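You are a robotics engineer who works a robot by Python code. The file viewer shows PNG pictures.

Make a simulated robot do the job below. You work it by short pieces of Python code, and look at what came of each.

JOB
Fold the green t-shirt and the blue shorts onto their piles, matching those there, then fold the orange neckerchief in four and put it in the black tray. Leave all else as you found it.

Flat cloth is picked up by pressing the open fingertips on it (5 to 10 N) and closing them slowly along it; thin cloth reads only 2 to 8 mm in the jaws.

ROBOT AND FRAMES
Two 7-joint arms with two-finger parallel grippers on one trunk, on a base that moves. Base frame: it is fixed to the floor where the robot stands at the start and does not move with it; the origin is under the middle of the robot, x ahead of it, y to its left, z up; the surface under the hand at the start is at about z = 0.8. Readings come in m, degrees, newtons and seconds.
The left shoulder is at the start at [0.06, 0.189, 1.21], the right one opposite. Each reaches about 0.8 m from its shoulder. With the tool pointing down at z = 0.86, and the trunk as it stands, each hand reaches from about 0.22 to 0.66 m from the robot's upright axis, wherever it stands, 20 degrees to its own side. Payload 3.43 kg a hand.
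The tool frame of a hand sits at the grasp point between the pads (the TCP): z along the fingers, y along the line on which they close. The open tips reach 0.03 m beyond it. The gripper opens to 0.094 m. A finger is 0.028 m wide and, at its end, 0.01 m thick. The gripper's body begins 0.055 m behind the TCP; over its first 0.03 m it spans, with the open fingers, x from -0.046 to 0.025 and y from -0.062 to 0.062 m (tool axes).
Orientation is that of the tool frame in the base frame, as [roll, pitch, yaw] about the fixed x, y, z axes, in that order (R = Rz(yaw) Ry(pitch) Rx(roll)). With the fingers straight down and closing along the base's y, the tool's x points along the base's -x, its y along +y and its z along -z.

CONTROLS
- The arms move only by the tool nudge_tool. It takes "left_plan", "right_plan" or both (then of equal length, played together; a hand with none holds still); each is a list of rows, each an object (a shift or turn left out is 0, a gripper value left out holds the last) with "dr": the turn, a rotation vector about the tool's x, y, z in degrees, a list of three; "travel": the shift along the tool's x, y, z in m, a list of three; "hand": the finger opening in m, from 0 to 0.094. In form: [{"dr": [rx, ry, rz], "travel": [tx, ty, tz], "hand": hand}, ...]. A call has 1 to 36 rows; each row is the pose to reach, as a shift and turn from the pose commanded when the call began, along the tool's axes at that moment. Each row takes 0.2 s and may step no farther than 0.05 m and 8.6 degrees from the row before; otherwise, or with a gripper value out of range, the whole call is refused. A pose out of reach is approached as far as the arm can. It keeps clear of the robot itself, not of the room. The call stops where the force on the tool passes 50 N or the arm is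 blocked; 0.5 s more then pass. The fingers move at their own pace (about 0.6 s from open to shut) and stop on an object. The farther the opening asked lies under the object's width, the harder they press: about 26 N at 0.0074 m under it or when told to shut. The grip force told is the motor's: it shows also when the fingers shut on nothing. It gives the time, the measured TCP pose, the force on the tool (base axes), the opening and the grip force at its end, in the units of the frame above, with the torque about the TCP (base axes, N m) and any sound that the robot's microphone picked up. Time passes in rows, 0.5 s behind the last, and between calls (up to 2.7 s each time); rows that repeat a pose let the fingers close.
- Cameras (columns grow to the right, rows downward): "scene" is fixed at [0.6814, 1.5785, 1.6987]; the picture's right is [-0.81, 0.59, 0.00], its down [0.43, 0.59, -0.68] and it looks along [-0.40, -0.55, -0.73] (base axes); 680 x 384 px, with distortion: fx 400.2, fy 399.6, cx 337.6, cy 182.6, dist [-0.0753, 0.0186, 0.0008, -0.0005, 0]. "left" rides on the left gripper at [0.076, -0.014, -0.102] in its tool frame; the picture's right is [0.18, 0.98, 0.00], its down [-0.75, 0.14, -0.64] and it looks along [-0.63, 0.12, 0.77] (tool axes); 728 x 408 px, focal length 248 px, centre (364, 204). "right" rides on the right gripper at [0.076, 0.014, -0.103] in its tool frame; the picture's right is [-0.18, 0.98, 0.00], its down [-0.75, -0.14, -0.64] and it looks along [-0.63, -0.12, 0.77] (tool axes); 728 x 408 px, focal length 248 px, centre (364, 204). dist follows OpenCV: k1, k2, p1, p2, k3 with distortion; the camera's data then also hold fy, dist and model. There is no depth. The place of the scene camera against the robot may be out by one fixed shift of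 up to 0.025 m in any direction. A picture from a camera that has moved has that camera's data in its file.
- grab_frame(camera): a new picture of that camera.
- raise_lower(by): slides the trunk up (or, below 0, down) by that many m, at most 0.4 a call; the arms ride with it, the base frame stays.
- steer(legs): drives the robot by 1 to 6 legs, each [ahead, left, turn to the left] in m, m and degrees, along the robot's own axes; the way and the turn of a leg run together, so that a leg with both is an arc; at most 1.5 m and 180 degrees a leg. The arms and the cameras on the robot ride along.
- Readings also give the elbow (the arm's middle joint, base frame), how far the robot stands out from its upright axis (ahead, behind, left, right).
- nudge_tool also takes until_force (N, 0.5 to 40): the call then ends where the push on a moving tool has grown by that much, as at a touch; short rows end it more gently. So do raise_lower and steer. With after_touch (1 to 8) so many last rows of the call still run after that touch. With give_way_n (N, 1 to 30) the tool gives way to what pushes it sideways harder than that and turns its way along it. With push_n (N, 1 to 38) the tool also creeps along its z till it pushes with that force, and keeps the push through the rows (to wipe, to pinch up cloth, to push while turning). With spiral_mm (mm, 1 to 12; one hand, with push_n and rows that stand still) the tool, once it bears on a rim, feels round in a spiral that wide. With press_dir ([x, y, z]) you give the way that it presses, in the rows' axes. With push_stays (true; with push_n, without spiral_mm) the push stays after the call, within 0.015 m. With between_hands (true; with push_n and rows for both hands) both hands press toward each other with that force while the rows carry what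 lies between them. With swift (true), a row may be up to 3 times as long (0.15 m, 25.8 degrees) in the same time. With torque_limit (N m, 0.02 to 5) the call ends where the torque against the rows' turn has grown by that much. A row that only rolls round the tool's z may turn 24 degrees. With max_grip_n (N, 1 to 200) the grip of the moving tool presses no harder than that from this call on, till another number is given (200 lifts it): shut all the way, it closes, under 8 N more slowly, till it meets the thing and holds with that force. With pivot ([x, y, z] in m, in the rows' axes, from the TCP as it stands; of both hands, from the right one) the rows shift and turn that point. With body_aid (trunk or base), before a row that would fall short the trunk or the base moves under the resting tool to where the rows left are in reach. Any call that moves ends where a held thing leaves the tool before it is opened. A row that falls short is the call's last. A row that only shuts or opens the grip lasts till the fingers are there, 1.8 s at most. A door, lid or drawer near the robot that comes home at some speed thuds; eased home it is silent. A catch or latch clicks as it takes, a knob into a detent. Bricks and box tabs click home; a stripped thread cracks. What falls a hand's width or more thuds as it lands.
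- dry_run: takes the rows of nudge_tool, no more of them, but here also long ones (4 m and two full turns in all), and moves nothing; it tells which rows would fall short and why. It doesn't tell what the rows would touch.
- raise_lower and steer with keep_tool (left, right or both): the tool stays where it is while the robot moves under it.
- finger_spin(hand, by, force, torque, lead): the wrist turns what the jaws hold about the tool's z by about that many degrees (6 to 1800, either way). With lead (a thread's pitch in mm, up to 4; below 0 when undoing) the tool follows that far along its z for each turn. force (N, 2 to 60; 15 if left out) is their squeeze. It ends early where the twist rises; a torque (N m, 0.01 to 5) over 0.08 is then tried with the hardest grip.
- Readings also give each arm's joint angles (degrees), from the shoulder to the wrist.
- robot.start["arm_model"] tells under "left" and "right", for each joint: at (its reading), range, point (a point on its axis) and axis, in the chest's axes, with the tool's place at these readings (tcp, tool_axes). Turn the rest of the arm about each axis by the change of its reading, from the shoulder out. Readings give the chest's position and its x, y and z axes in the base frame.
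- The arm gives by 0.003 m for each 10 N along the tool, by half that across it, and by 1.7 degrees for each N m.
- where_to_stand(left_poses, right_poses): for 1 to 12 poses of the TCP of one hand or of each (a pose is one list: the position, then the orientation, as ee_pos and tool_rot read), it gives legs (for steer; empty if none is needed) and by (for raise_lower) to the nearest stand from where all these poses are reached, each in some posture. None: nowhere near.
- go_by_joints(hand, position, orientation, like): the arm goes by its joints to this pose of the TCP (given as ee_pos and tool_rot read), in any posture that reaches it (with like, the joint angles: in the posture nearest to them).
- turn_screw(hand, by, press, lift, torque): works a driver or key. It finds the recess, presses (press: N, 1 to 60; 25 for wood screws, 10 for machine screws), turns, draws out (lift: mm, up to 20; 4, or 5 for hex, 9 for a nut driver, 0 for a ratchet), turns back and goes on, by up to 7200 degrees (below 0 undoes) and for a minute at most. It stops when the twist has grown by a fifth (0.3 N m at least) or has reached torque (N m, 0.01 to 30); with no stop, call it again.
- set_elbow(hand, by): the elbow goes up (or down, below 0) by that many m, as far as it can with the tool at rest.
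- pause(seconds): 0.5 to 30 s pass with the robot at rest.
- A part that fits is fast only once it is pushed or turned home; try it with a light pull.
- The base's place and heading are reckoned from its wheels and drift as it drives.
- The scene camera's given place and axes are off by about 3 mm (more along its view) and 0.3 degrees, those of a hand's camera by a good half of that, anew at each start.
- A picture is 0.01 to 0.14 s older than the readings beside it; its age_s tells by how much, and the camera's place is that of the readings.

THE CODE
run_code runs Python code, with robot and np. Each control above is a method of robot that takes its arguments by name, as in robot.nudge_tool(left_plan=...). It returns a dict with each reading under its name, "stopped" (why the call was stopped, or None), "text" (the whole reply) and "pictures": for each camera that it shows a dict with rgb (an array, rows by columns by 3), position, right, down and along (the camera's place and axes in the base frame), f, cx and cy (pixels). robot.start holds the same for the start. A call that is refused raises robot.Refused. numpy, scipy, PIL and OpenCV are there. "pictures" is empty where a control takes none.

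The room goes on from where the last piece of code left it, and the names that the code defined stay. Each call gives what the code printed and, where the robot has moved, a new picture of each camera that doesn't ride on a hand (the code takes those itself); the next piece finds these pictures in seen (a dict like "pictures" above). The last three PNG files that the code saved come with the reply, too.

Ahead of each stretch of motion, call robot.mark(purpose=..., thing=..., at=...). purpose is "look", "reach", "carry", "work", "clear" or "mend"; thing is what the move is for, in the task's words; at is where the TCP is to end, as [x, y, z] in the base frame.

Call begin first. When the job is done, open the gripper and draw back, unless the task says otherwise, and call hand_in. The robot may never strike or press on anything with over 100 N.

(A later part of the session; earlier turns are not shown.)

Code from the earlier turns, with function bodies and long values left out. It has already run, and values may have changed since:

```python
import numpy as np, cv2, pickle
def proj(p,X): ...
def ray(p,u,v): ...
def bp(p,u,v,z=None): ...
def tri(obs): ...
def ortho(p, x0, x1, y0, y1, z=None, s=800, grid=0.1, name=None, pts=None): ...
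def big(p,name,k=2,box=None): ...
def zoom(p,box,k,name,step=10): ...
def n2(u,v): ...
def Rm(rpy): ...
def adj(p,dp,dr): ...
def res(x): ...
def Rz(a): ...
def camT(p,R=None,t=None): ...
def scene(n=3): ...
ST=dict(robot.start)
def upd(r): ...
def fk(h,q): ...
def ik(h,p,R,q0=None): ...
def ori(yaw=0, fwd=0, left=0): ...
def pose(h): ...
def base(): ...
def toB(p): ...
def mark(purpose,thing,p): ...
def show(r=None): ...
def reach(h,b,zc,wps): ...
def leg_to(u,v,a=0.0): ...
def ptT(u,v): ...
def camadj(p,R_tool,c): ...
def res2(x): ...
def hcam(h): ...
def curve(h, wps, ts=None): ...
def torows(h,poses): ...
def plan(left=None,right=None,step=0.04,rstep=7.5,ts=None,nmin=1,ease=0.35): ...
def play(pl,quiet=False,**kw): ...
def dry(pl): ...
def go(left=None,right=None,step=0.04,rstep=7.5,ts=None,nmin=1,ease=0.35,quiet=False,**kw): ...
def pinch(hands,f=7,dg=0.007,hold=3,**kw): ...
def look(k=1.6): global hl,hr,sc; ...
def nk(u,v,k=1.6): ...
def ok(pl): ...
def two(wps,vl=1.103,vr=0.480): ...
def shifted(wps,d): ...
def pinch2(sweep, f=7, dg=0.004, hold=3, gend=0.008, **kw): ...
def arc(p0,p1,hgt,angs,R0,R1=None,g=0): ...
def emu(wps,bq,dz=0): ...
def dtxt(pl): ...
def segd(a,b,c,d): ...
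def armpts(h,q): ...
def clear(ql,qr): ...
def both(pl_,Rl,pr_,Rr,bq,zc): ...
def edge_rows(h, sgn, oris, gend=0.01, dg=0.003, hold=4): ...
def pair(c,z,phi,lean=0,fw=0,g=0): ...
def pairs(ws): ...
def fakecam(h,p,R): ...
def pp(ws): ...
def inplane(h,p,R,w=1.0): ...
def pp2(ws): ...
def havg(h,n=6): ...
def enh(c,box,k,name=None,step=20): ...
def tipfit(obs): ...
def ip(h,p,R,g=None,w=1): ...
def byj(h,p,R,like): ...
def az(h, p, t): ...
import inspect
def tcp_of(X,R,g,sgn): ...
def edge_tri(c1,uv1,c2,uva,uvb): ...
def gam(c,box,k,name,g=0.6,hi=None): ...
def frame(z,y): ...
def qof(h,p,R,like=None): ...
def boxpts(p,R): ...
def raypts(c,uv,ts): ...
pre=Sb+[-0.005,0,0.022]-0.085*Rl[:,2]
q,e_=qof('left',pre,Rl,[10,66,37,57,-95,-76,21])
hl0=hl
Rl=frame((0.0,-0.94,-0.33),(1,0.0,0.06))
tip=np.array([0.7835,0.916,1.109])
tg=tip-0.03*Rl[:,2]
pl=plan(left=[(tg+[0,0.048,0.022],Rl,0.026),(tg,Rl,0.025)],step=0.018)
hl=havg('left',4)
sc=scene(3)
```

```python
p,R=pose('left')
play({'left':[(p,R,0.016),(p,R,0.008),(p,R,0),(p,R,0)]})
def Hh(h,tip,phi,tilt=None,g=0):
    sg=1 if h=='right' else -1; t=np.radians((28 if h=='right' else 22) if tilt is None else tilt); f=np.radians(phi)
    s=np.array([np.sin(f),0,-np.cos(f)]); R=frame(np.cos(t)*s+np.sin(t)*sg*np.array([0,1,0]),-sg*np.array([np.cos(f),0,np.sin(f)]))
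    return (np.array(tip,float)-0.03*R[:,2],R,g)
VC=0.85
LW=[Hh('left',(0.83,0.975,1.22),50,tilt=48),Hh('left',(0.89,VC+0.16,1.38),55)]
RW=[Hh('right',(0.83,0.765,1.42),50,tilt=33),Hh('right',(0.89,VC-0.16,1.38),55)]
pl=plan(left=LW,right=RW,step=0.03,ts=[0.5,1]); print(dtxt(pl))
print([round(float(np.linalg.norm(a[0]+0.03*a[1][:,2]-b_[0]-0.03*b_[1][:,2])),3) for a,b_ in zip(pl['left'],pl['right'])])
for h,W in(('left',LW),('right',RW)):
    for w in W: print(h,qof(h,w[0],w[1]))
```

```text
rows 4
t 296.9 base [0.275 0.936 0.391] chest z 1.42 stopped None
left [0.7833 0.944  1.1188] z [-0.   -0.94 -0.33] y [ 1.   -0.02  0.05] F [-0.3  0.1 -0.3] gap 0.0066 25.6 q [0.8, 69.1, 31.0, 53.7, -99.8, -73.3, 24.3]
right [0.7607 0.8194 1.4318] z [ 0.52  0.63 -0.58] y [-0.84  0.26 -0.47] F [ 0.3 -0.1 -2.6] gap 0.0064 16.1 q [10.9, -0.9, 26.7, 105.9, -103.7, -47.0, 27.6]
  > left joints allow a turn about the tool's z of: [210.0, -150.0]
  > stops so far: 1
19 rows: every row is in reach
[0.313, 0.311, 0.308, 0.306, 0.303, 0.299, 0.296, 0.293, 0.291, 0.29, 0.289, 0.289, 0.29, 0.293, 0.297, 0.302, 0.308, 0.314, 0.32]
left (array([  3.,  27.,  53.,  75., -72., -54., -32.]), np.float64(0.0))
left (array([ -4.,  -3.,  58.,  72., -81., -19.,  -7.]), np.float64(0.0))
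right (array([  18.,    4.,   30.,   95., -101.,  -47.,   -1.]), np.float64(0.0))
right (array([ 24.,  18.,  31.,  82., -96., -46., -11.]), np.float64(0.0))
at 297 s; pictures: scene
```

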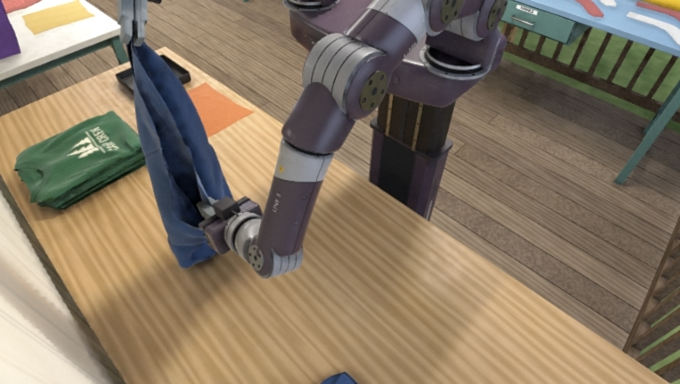

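```python
LW=[Hh('left',(0.83,0.98,1.22),55,tilt=48),Hh('left',(0.89,VC+0.16,1.38),65)]
RW=[Hh('right',(0.83,0.76,1.42),55,tilt=33),Hh('right',(0.89,VC-0.16,1.38),65)]
pl=plan(left=LW,right=RW,step=0.03,ts=[0.5,1])
mark('carry','blue shorts',LW[-1][0])
if ok(pl): play(pl)
```

```text
rows 21
t 301.9 base [0.275 0.936 0.391] chest z 1.4201 stopped None
left [0.8645 1.0155 1.3916] z [ 0.84 -0.38 -0.39] y [ 0.42 -0.    0.91] F [  1.  -18.6  -2.2] gap 0.0064 25.8 q [-5.9, -0.6, 54.6, 82.2, -39.2, -27.8, -52.0]
right [0.8661 0.6814 1.3926] z [ 0.79  0.49 -0.37] y [-0.42  0.   -0.91] F [-1.2 18.5  0.1] gap 0.0064 16.3 q [25.0, 15.2, 38.8, 81.7, -81.8, -51.6, -29.2]
  > left joints allow a turn about the tool's z of: [150.0, -230.0]
  > right joints allow a turn about the tool's z of: [210.0, -170.0]
  > stops so far: 1
at 302 s; pictures: scene
```

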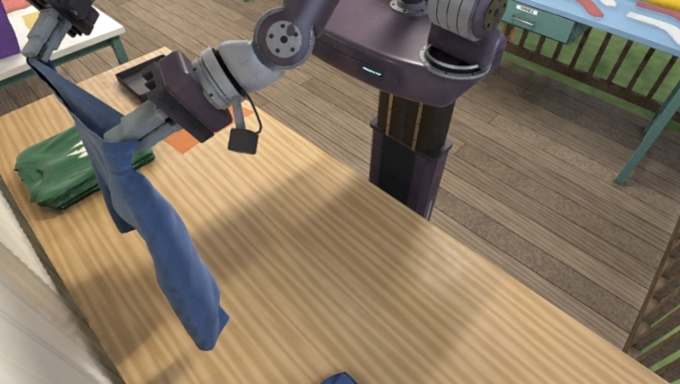

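```python
hl=havg('left',2); hr=havg('right',2); sc=scene(3)
big(hr,'r.png',1.6); big(hl,'l.png',1.6); big(sc,'s.png',3.5,(0,0,340,340))
```

```text
at 308 s; pictures: r.png, l.png, s.png
```

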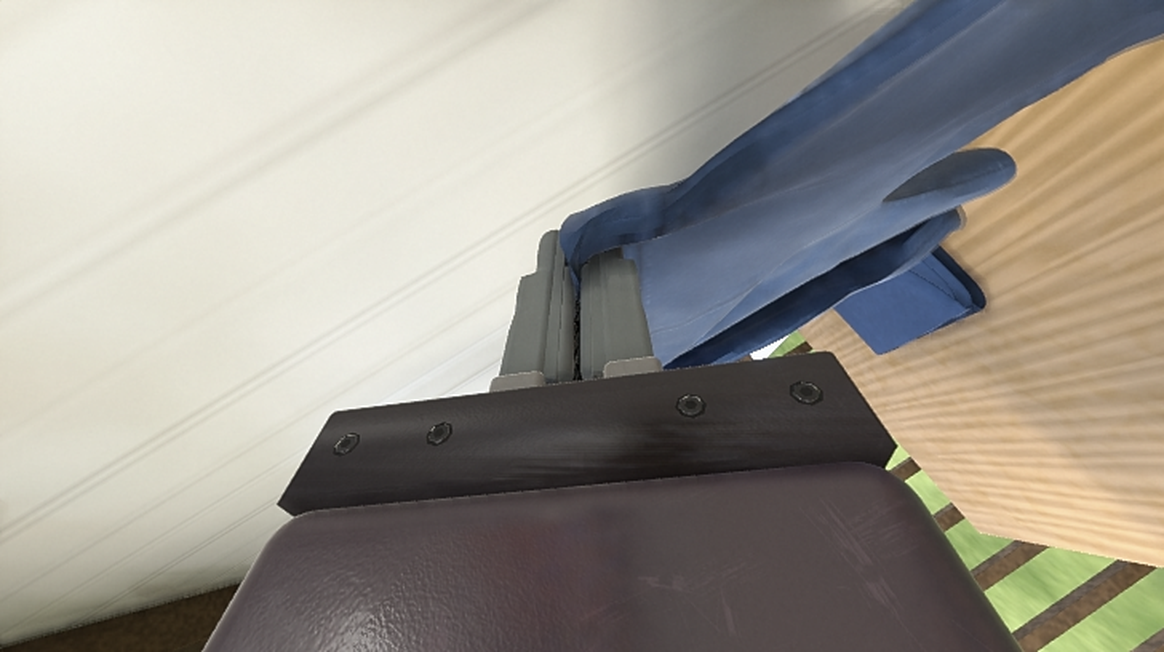

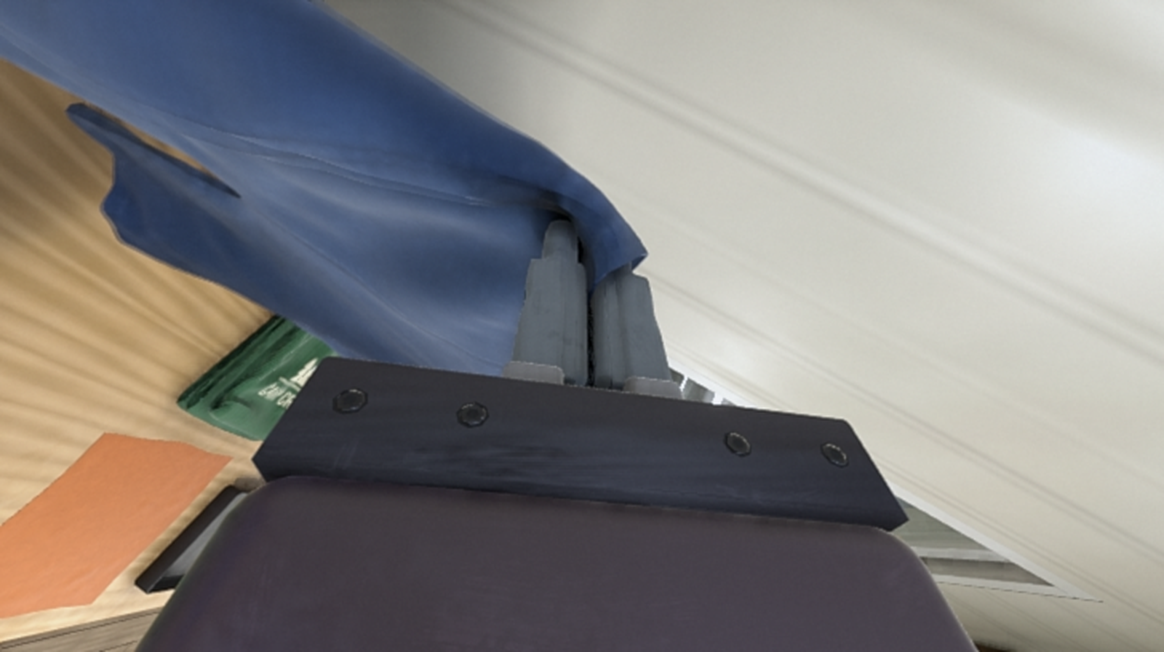

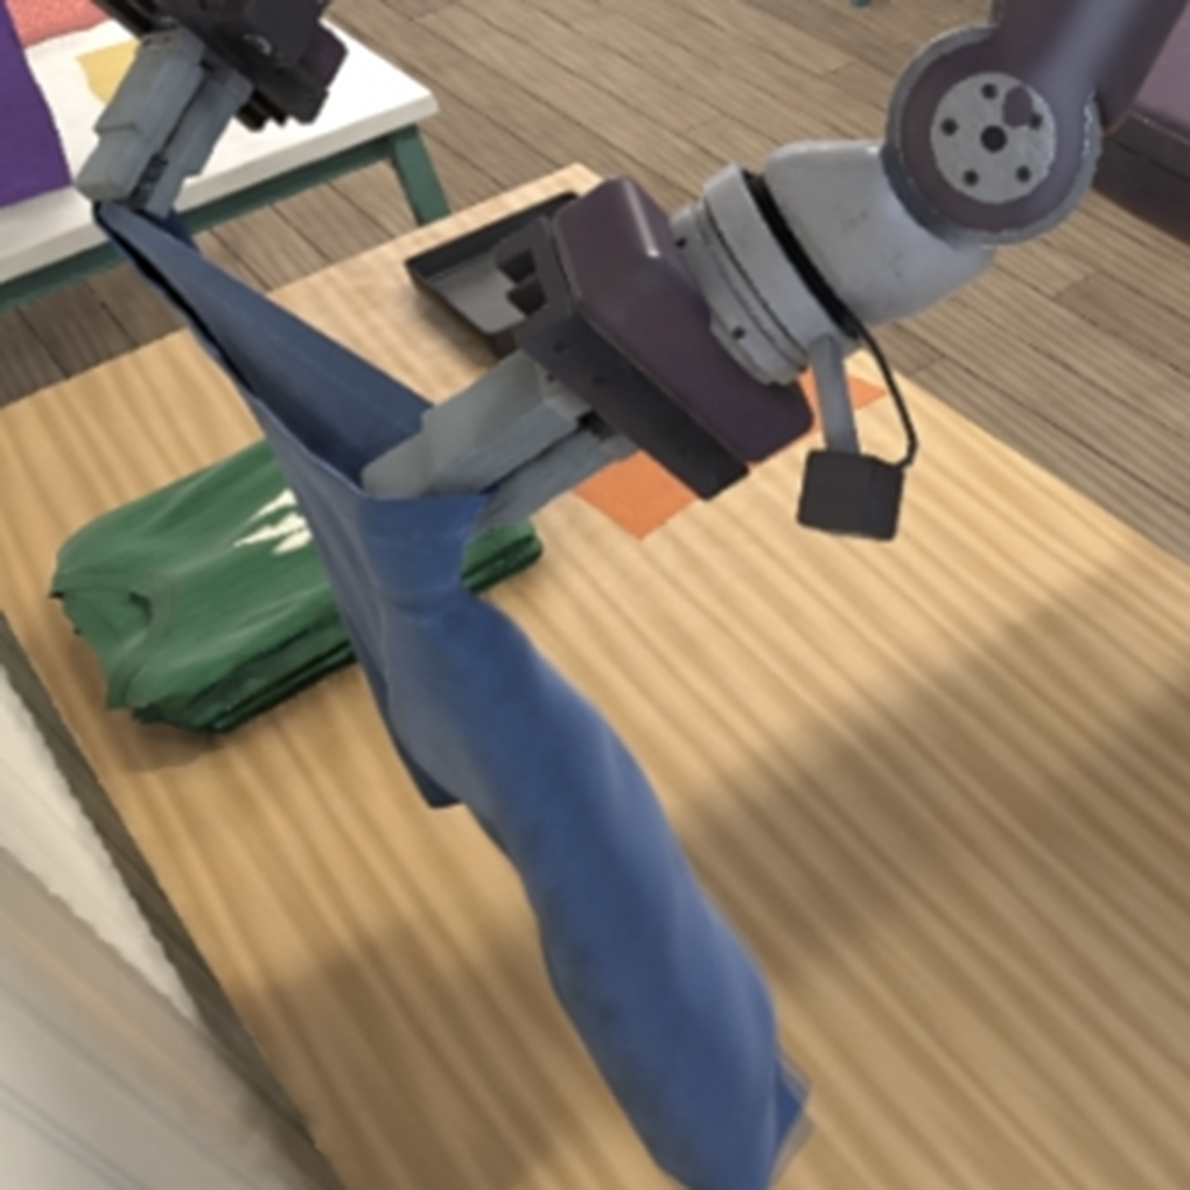

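```python
hl=havg('left',3); hr=havg('right',3); sc=scene(3)
gam(hl,(0,0,330,230),4,'a.png',0.9,170); gam(hr,(380,0,728,240),4,'b.png',0.9,190); gam(sc,(70,150,260,360),5,'c.png',0.9,150)
print('crotch',tri([(hl,150,122),(hr,553,124)]))
```

```text
crotch (array([0.89472507, 0.87076758, 1.1171534 ]), [array([ 4.8, -1.9]), array([3.9, 1.9])])
at 315 s; pictures: a.png, b.png, c.png
```

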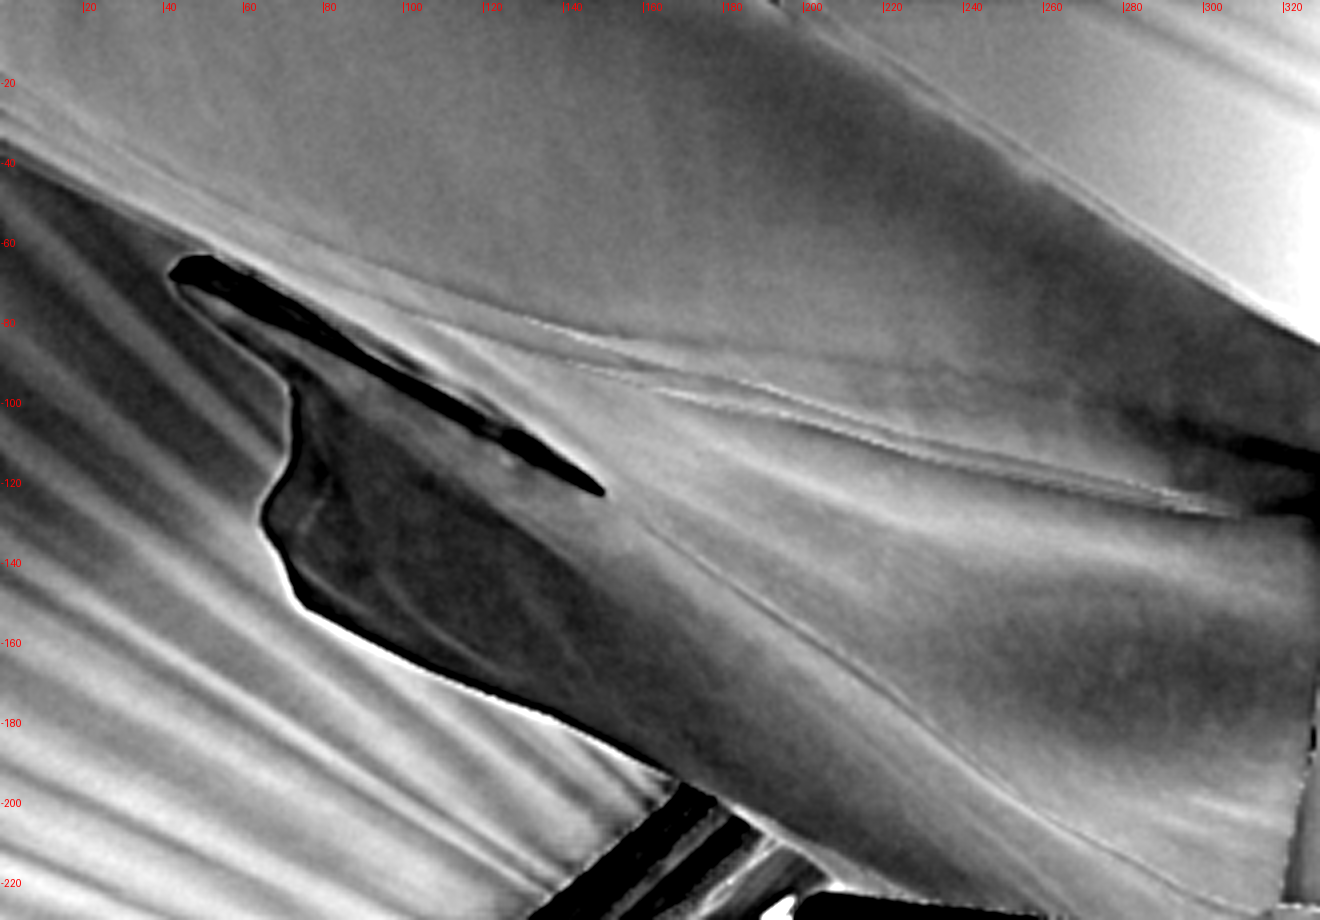

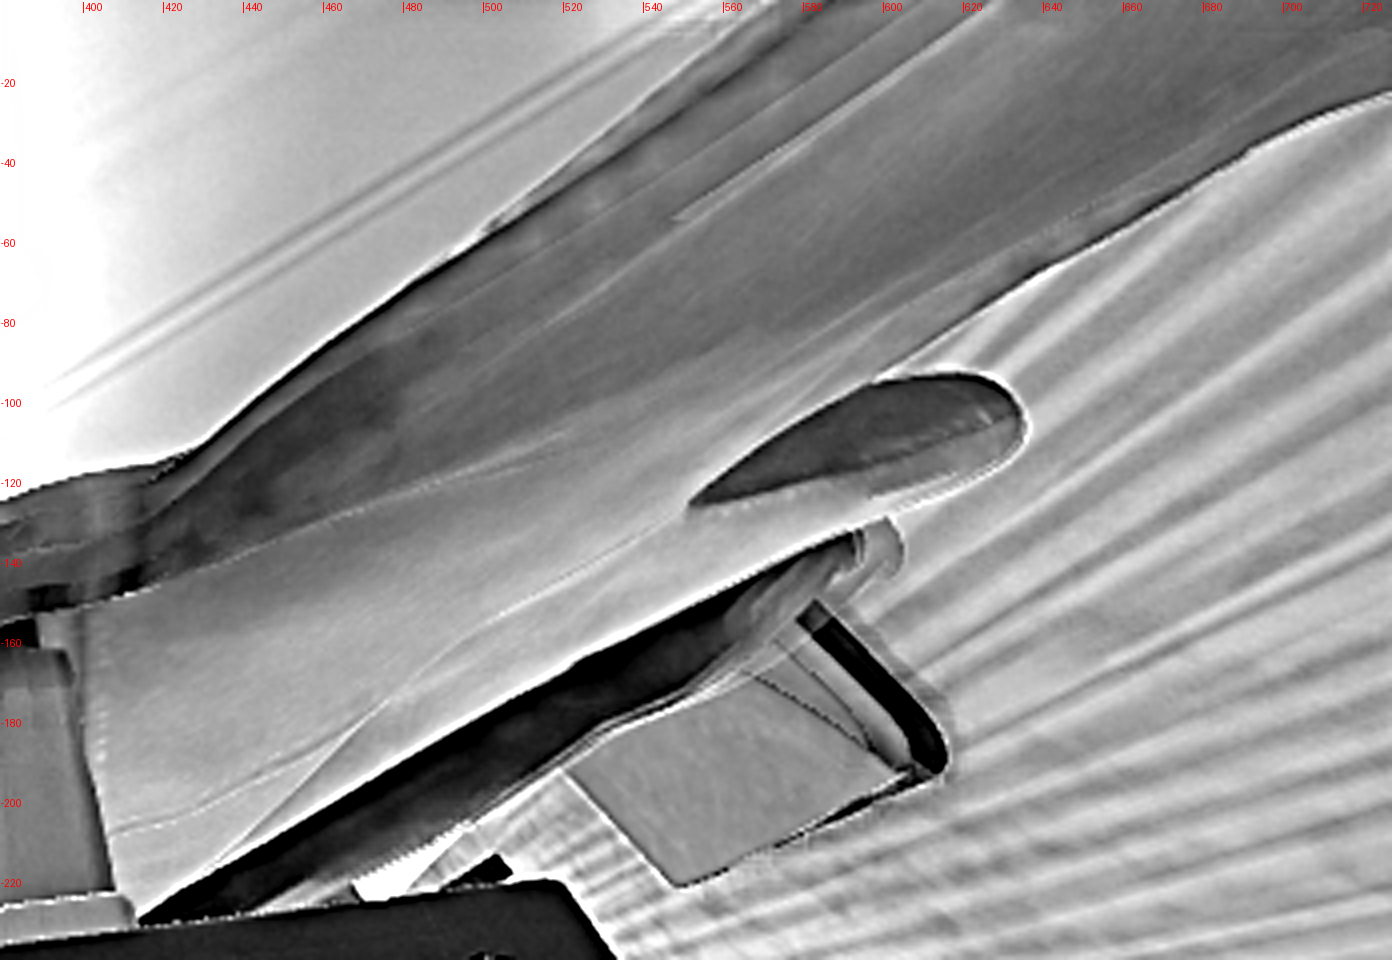

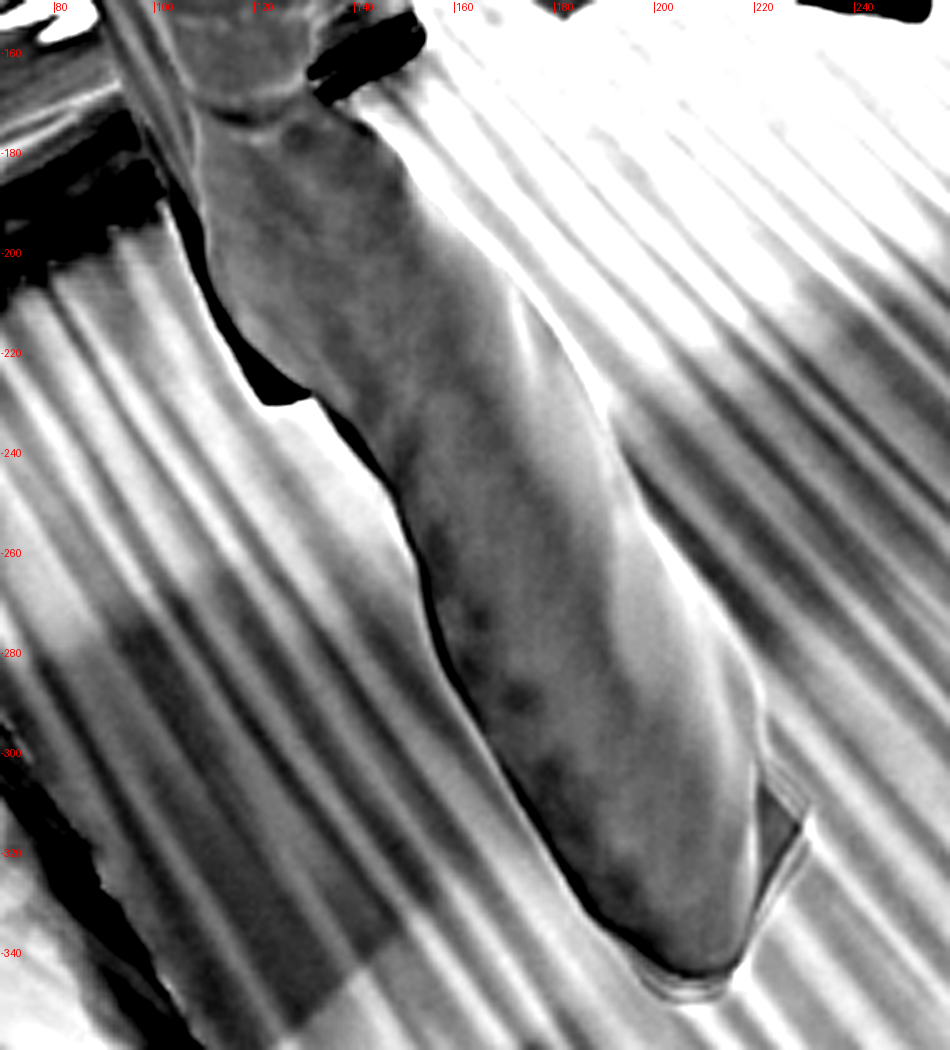

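```python
SEP=0.1505
def two(u,z,phi,sep=None,vc=None,g=0):
    sep=SEP if sep is None else sep; vc=VC if vc is None else vc
    return Hh('left',(u,vc+sep,z),phi,g=g),Hh('right',(u,vc-sep,z),phi,g=g)
mark('carry','blue shorts',two(0.40,0.82,45)[0][0])
a,b_=two(0.90,1.375,72); go(left=[a],right=[b_],nmin=2)
r=upd(robot.steer(legs=[leg_to(0.11,VC,0)],keep_tool='both')); show(r)
W=[two(*w) for w in((0.945,1.35,78),(0.925,1.295,76),(0.79,1.17,62),(0.68,1.06,48),(0.63,0.99,40))]
pl=plan(left=[w[0] for w in W],right=[w[1] for w in W],step=0.035); print(dtxt(pl))
for w in W: print(qof('left',*w[0][:2]),qof('right',*w[1][:2]))
```

```text
rows 2
t 316.1 base [0.275 0.936 0.391] chest z 1.4186 stopped None
left [0.8736 1.0135 1.3832] z [ 0.88 -0.37 -0.29] y [ 0.31 -0.    0.95] F [  0.9 -13.5  -2.1] gap 0.0064 26.2 q [-6.3, -1.0, 62.8, 76.4, -29.8, -34.5, -62.8]
right [0.8751 0.6829 1.3836] z [ 0.84  0.47 -0.28] y [-0.31 -0.01 -0.95] F [-1.2 12.9 -0.3] gap 0.0064 16.3 q [24.3, 16.9, 40.8, 82.1, -71.1, -54.2, -42.2]
  > left joints allow a turn about the tool's z of: [120.0, -240.0]
  > right joints allow a turn about the tool's z of: [220.0, -150.0]
  > stops so far: 1
t 320.9 base [ 0.11   0.854 -0.009] chest z 1.4183 stopped None
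left [0.8756 1.0136 1.3828] z [ 0.88 -0.38 -0.29] y [0.31 0.01 0.95] F [  0.6 -12.6  -1.9] gap 0.0064 25.8 q [5.5, 44.5, 26.4, 49.5, -68.2, -29.8, -26.3]
right [0.8766 0.6841 1.3841] z [ 0.84  0.47 -0.28] y [-0.31 -0.01 -0.95] F [-1.  12.  -0.8] gap 0.0064 16.5 q [8.0, 50.3, 18.5, 50.5, -76.8, -36.6, -19.9]
  > stops so far: 1
21 rows: every row is in reach
(array([  5.,  64.,  17.,  34., -66., -29., -28.]), np.float64(0.0)) (array([  7.,  73.,   7.,  33., -78., -36., -17.]), np.float64(0.0))
(array([  5.,  62.,  26.,  35., -58., -32., -37.]), np.float64(0.0)) (array([  8.,  69.,  16.,  36., -69., -38., -28.]), np.float64(0.0))
(array([  6.,  43.,  51.,  55., -46., -40., -55.]), np.float64(0.0)) (array([ 10.,  49.,  42.,  59., -57., -45., -49.]), np.float64(0.0))
(array([  8.,  44.,  60.,  62., -44., -41., -59.]), np.float64(0.0)) (array([ 12.,  50.,  51.,  66., -56., -46., -54.]), np.float64(0.0))
(array([  8.,  52.,  62.,  59., -46., -40., -59.]), np.float64(0.0)) (array([ 13.,  58.,  53.,  63., -58., -44., -53.]), np.float64(0.0))
at 322 s; pictures: scene
```

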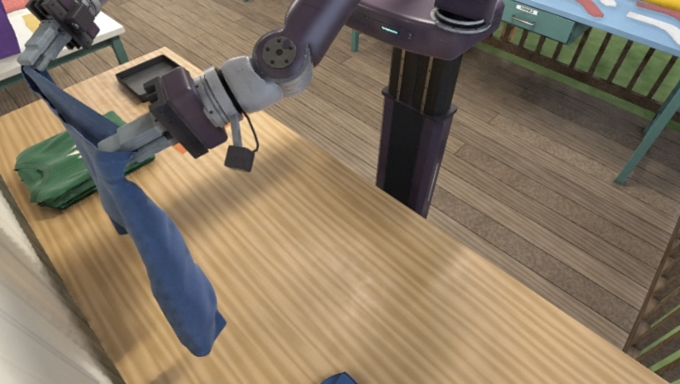

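```python
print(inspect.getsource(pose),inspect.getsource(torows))
SEP=0.1462
W=[two(*w) for w in((0.945,1.352,78),(0.925,1.295,76),(0.79,1.17,62),(0.68,1.06,48),(0.63,1.0,40))]
pl=plan(left=[w[0] for w in W],right=[w[1] for w in W],step=0.035)
if ok(pl): play(pl)
hl=havg('left',2); hr=havg('right',2); sc=scene(3)
big(hr,'r.png',1.6); big(hl,'l.png',1.6); big(sc,'s.png',2)
```

```text
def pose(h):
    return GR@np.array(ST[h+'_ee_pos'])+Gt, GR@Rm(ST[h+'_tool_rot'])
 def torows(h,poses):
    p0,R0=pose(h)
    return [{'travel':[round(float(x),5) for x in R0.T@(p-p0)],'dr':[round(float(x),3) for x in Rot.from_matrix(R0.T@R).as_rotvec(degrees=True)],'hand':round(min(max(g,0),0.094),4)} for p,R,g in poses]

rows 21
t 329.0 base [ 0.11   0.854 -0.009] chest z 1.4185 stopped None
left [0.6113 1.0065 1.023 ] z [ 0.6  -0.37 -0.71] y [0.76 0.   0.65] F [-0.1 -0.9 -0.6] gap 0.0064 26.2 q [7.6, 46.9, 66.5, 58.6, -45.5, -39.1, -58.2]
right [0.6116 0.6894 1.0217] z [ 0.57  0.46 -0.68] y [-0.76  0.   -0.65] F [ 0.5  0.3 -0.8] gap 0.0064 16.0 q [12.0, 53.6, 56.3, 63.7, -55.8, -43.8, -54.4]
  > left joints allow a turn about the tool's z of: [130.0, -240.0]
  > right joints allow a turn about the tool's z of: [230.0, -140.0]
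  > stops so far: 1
at 329 s; pictures: scene, r.png, l.png, s.png
```

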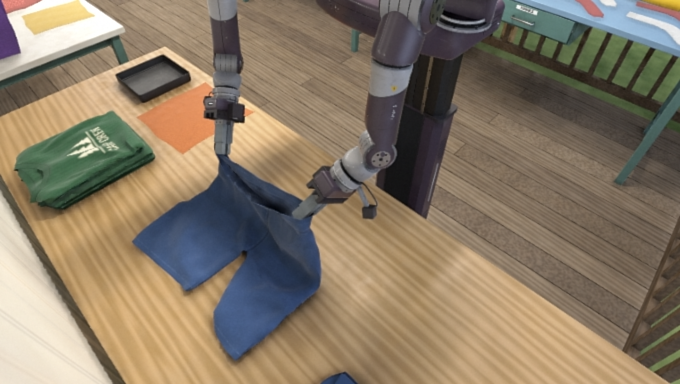

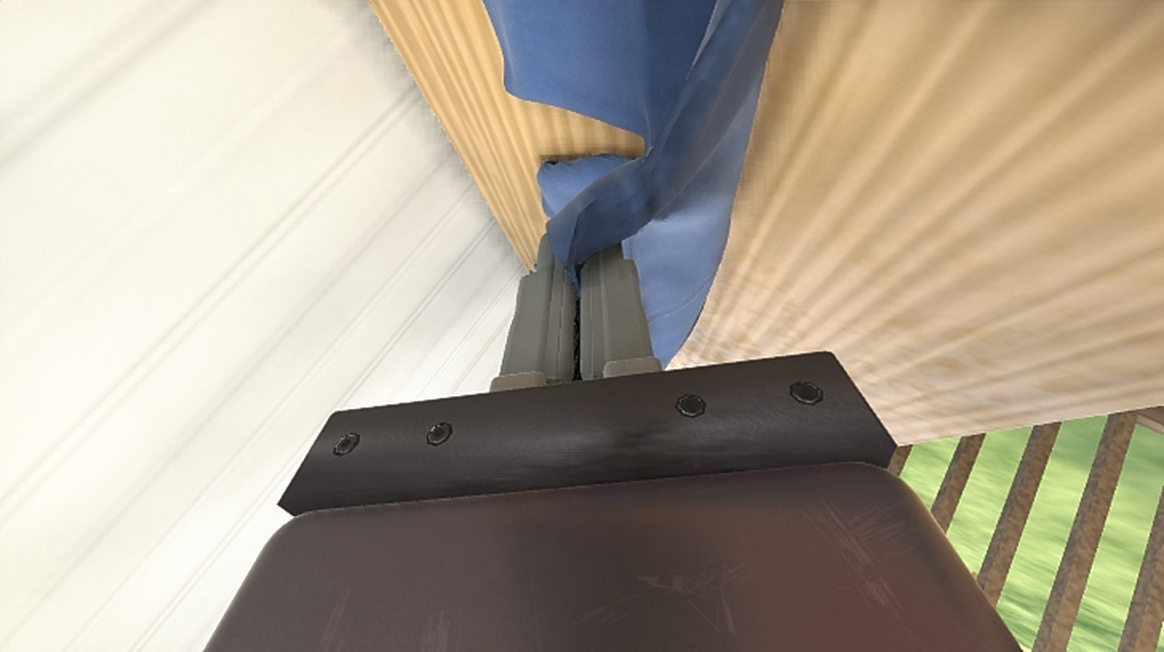

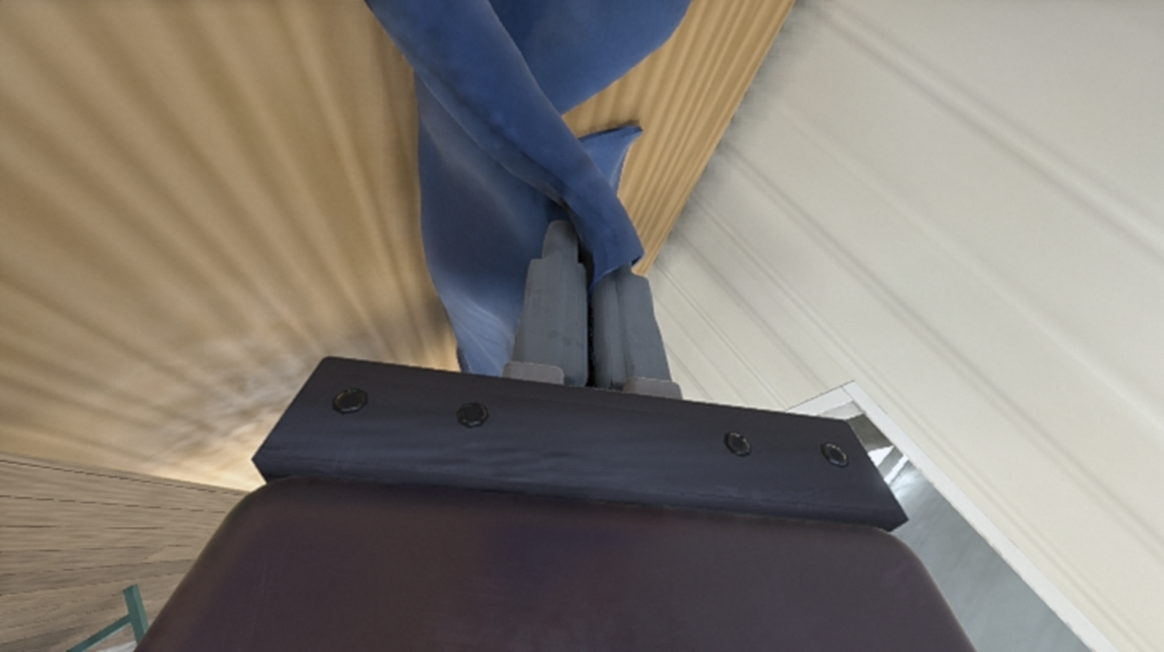

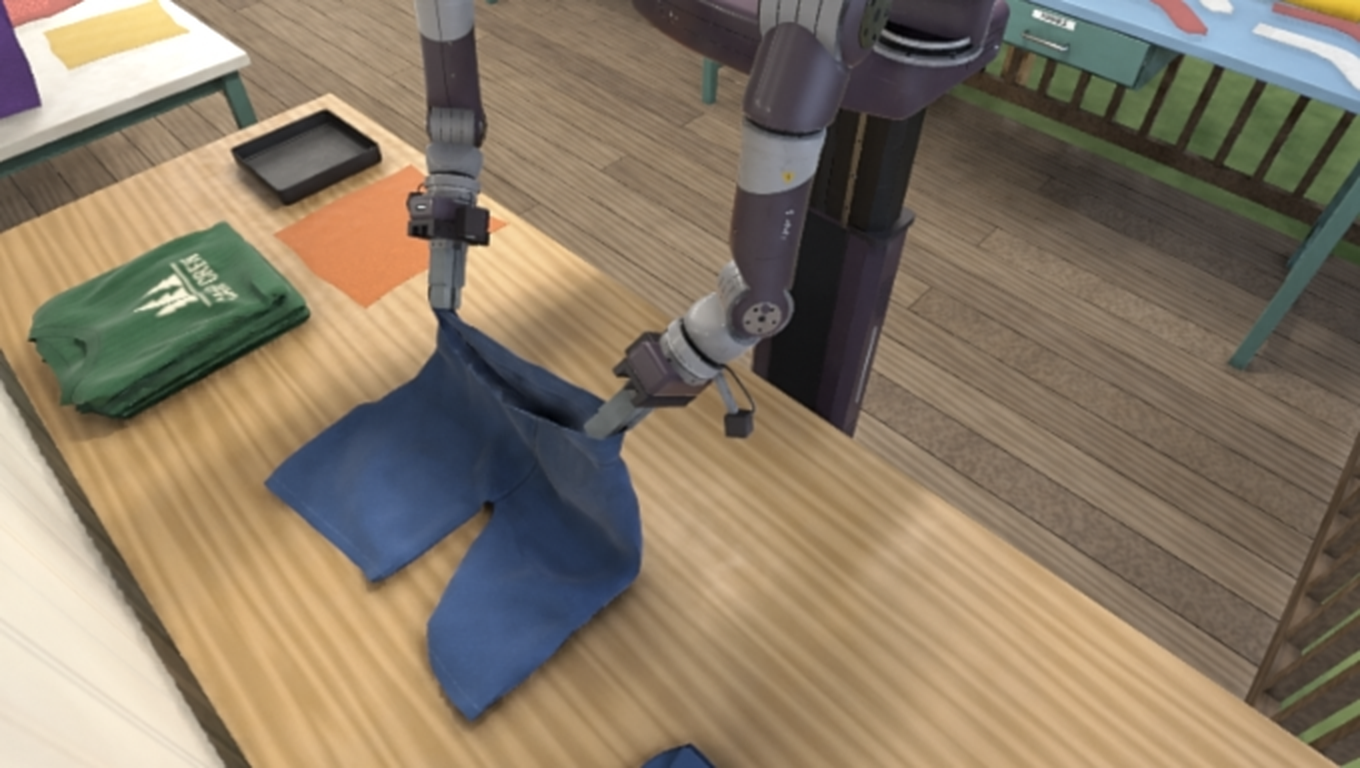

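```python
r=upd(robot.steer(legs=[[-0.15,0,0]]))
r=upd(robot.raise_lower(by=-0.14))
r=upd(robot.steer(legs=[[-0.075,0,0]])); show(r)
hl=havg('left',2); hr=havg('right',2); sc=scene(3)
big(sc,'s.png',3,(100,100,440,384)); ortho(sc,0.28,1.1,0.4,1.3,z=0.81,s=1100,name='o.png')
```

```text
t 335.7 base [-0.114  0.85  -0.109] chest z 1.2849 stopped None
left [0.3834 1.0065 0.8832] z [ 0.6  -0.37 -0.71] y [0.76 0.   0.65] F [-0.1 -1.2  0.3] gap 0.0064 26.0 q [7.7, 48.1, 67.2, 56.4, -45.9, -38.9, -57.7]
right [0.384  0.689  0.8827] z [ 0.57  0.46 -0.68] y [-0.77  0.   -0.64] F [ 0.6  0.1 -0.2] gap 0.0064 16.4 q [11.9, 54.9, 56.0, 62.5, -56.3, -43.5, -53.7]
  > stops so far: 1
at 337 s; pictures: scene, s.png, o.png
```

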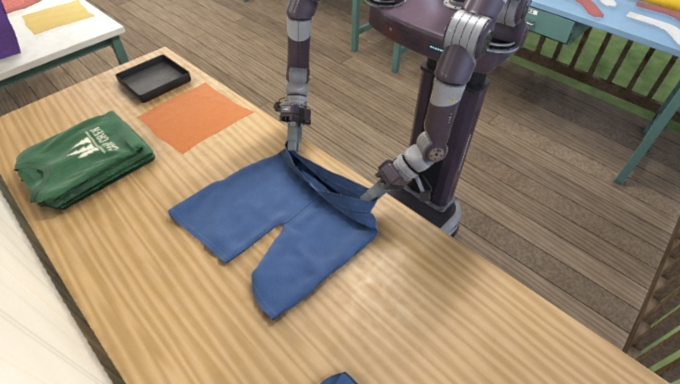

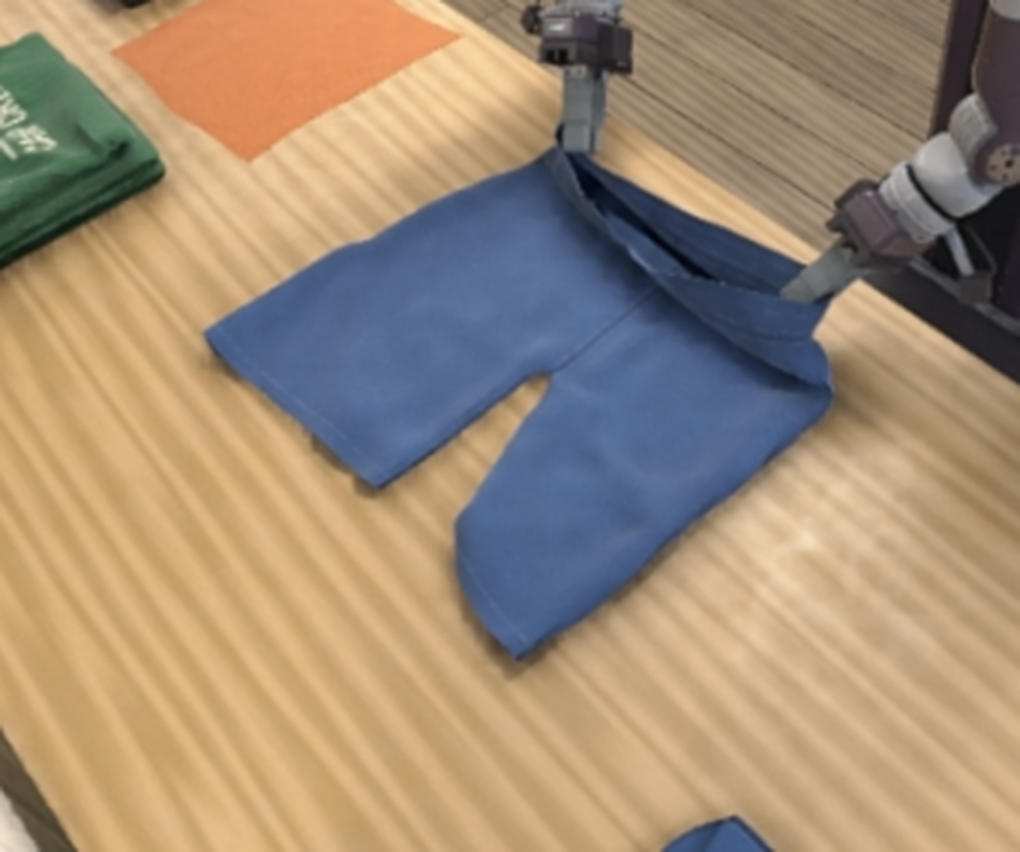

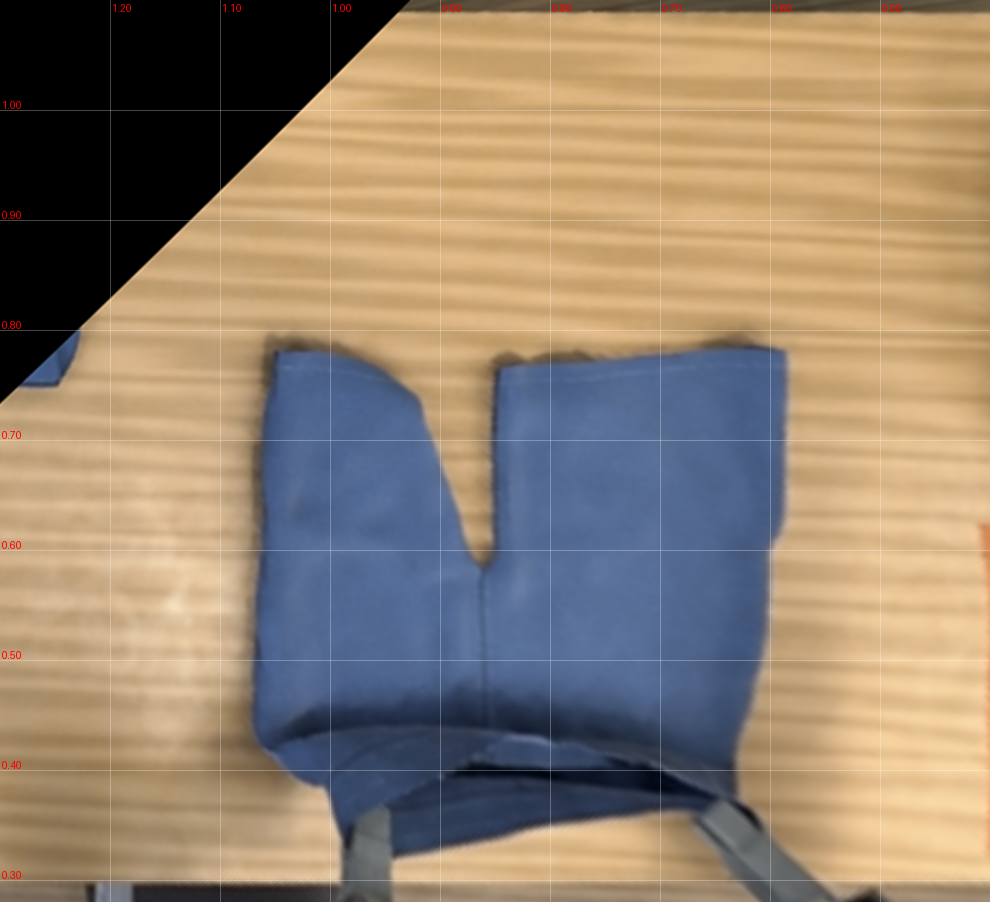

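```python
big(hr,'r.png',1.8); big(hl,'l.png',1.8); gam(scene(5),(240,135,395,330),6,'c.png',0.9,170)
```

```text
at 337 s; pictures: r.png, l.png, c.png
```

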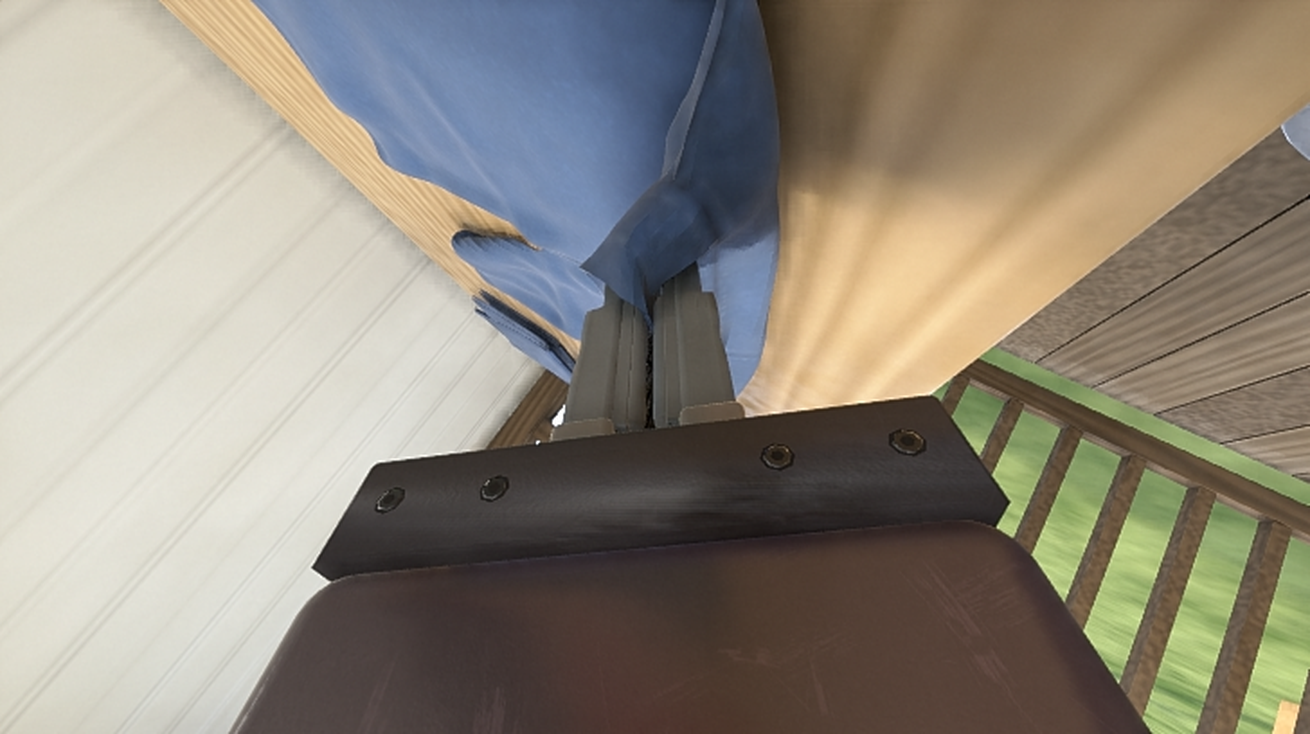

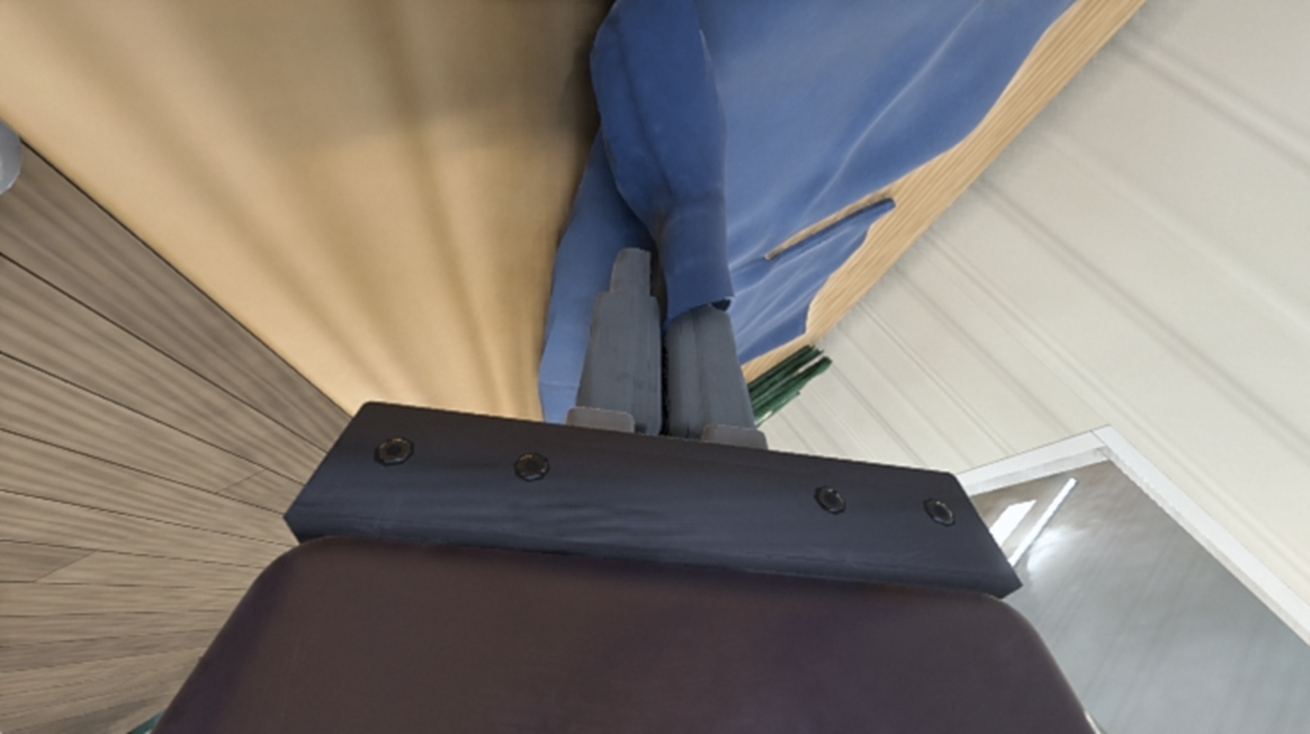

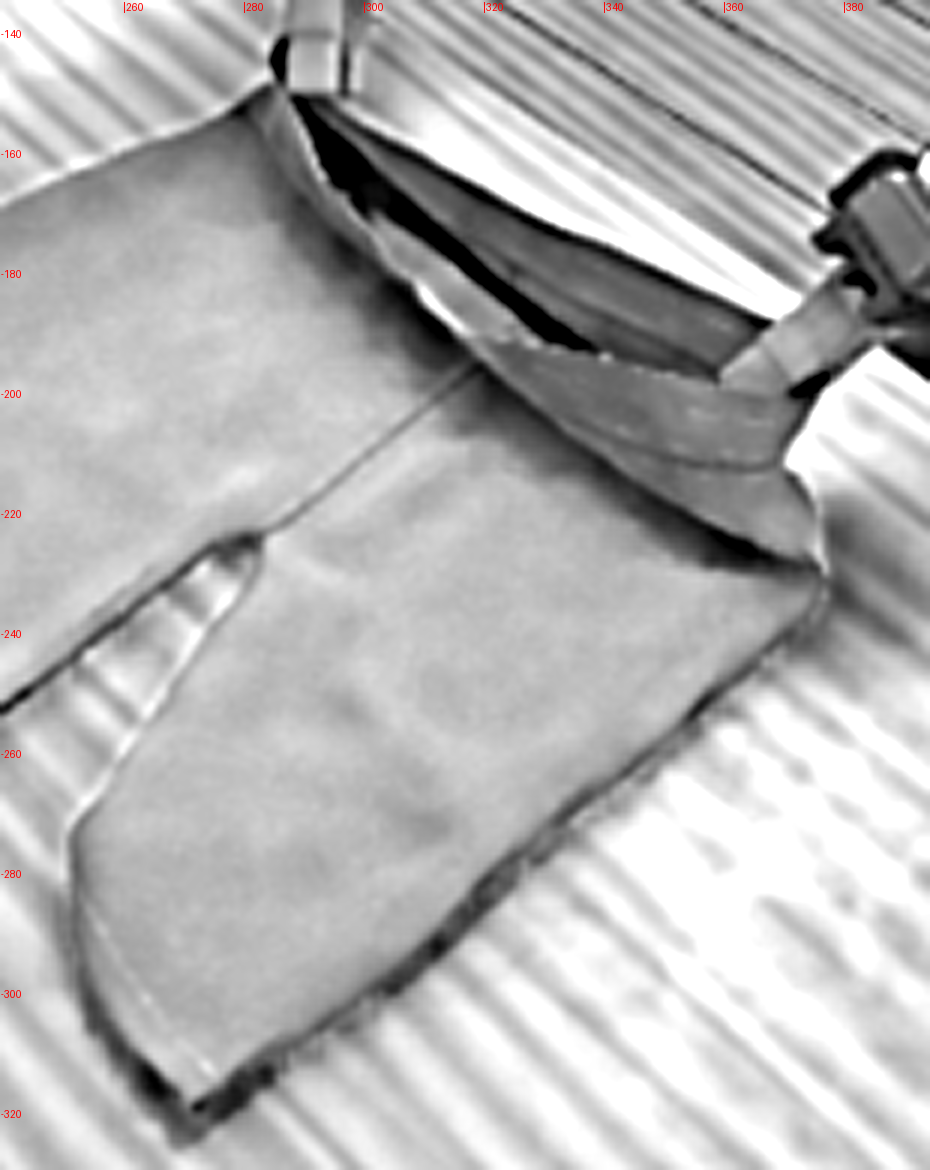

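```python
print(ST['left_elbow'] if 'left_elbow' in ST else [k for k in ST])
VC=0.848
a,b_=two(0.368,0.826,47)
pl=plan(left=[a],right=[b_],step=0.015)
mark('carry','blue shorts',a[0])
if ok(pl): play(pl)
hl=havg('left',2); hr=havg('right',2); sc=scene(4)
big(hr,'r.png',1.8); big(hl,'l.png',1.8); gam(sc,(260,120,410,250),7,'c.png',0.9,170)
```

```text
[-0.0091, 1.1031, 1.2921]
rows 5
t 338.6 base [-0.114  0.85  -0.109] chest z 1.2849 stopped None
left [0.3477 1.0054 0.8452] z [ 0.68 -0.37 -0.63] y [0.68 0.   0.73] F [-0.2 -0.5  0. ] gap 0.0064 26.2 q [9.0, 56.0, 73.9, 49.6, -38.0, -50.7, -70.5]
right [0.3485 0.6875 0.845 ] z [ 0.65  0.47 -0.6 ] y [-0.68 -0.   -0.73] F [0.4 0.3 0.6] gap 0.0064 15.6 q [14.6, 62.2, 62.4, 56.3, -49.9, -53.6, -67.6]
  > left joints allow a turn about the tool's z of: [110.0, -250.0]
  > right joints allow a turn about the tool's z of: [250.0, -120.0]
  > stops so far: 1
at 339 s; pictures: scene, r.png, l.png, c.png
```

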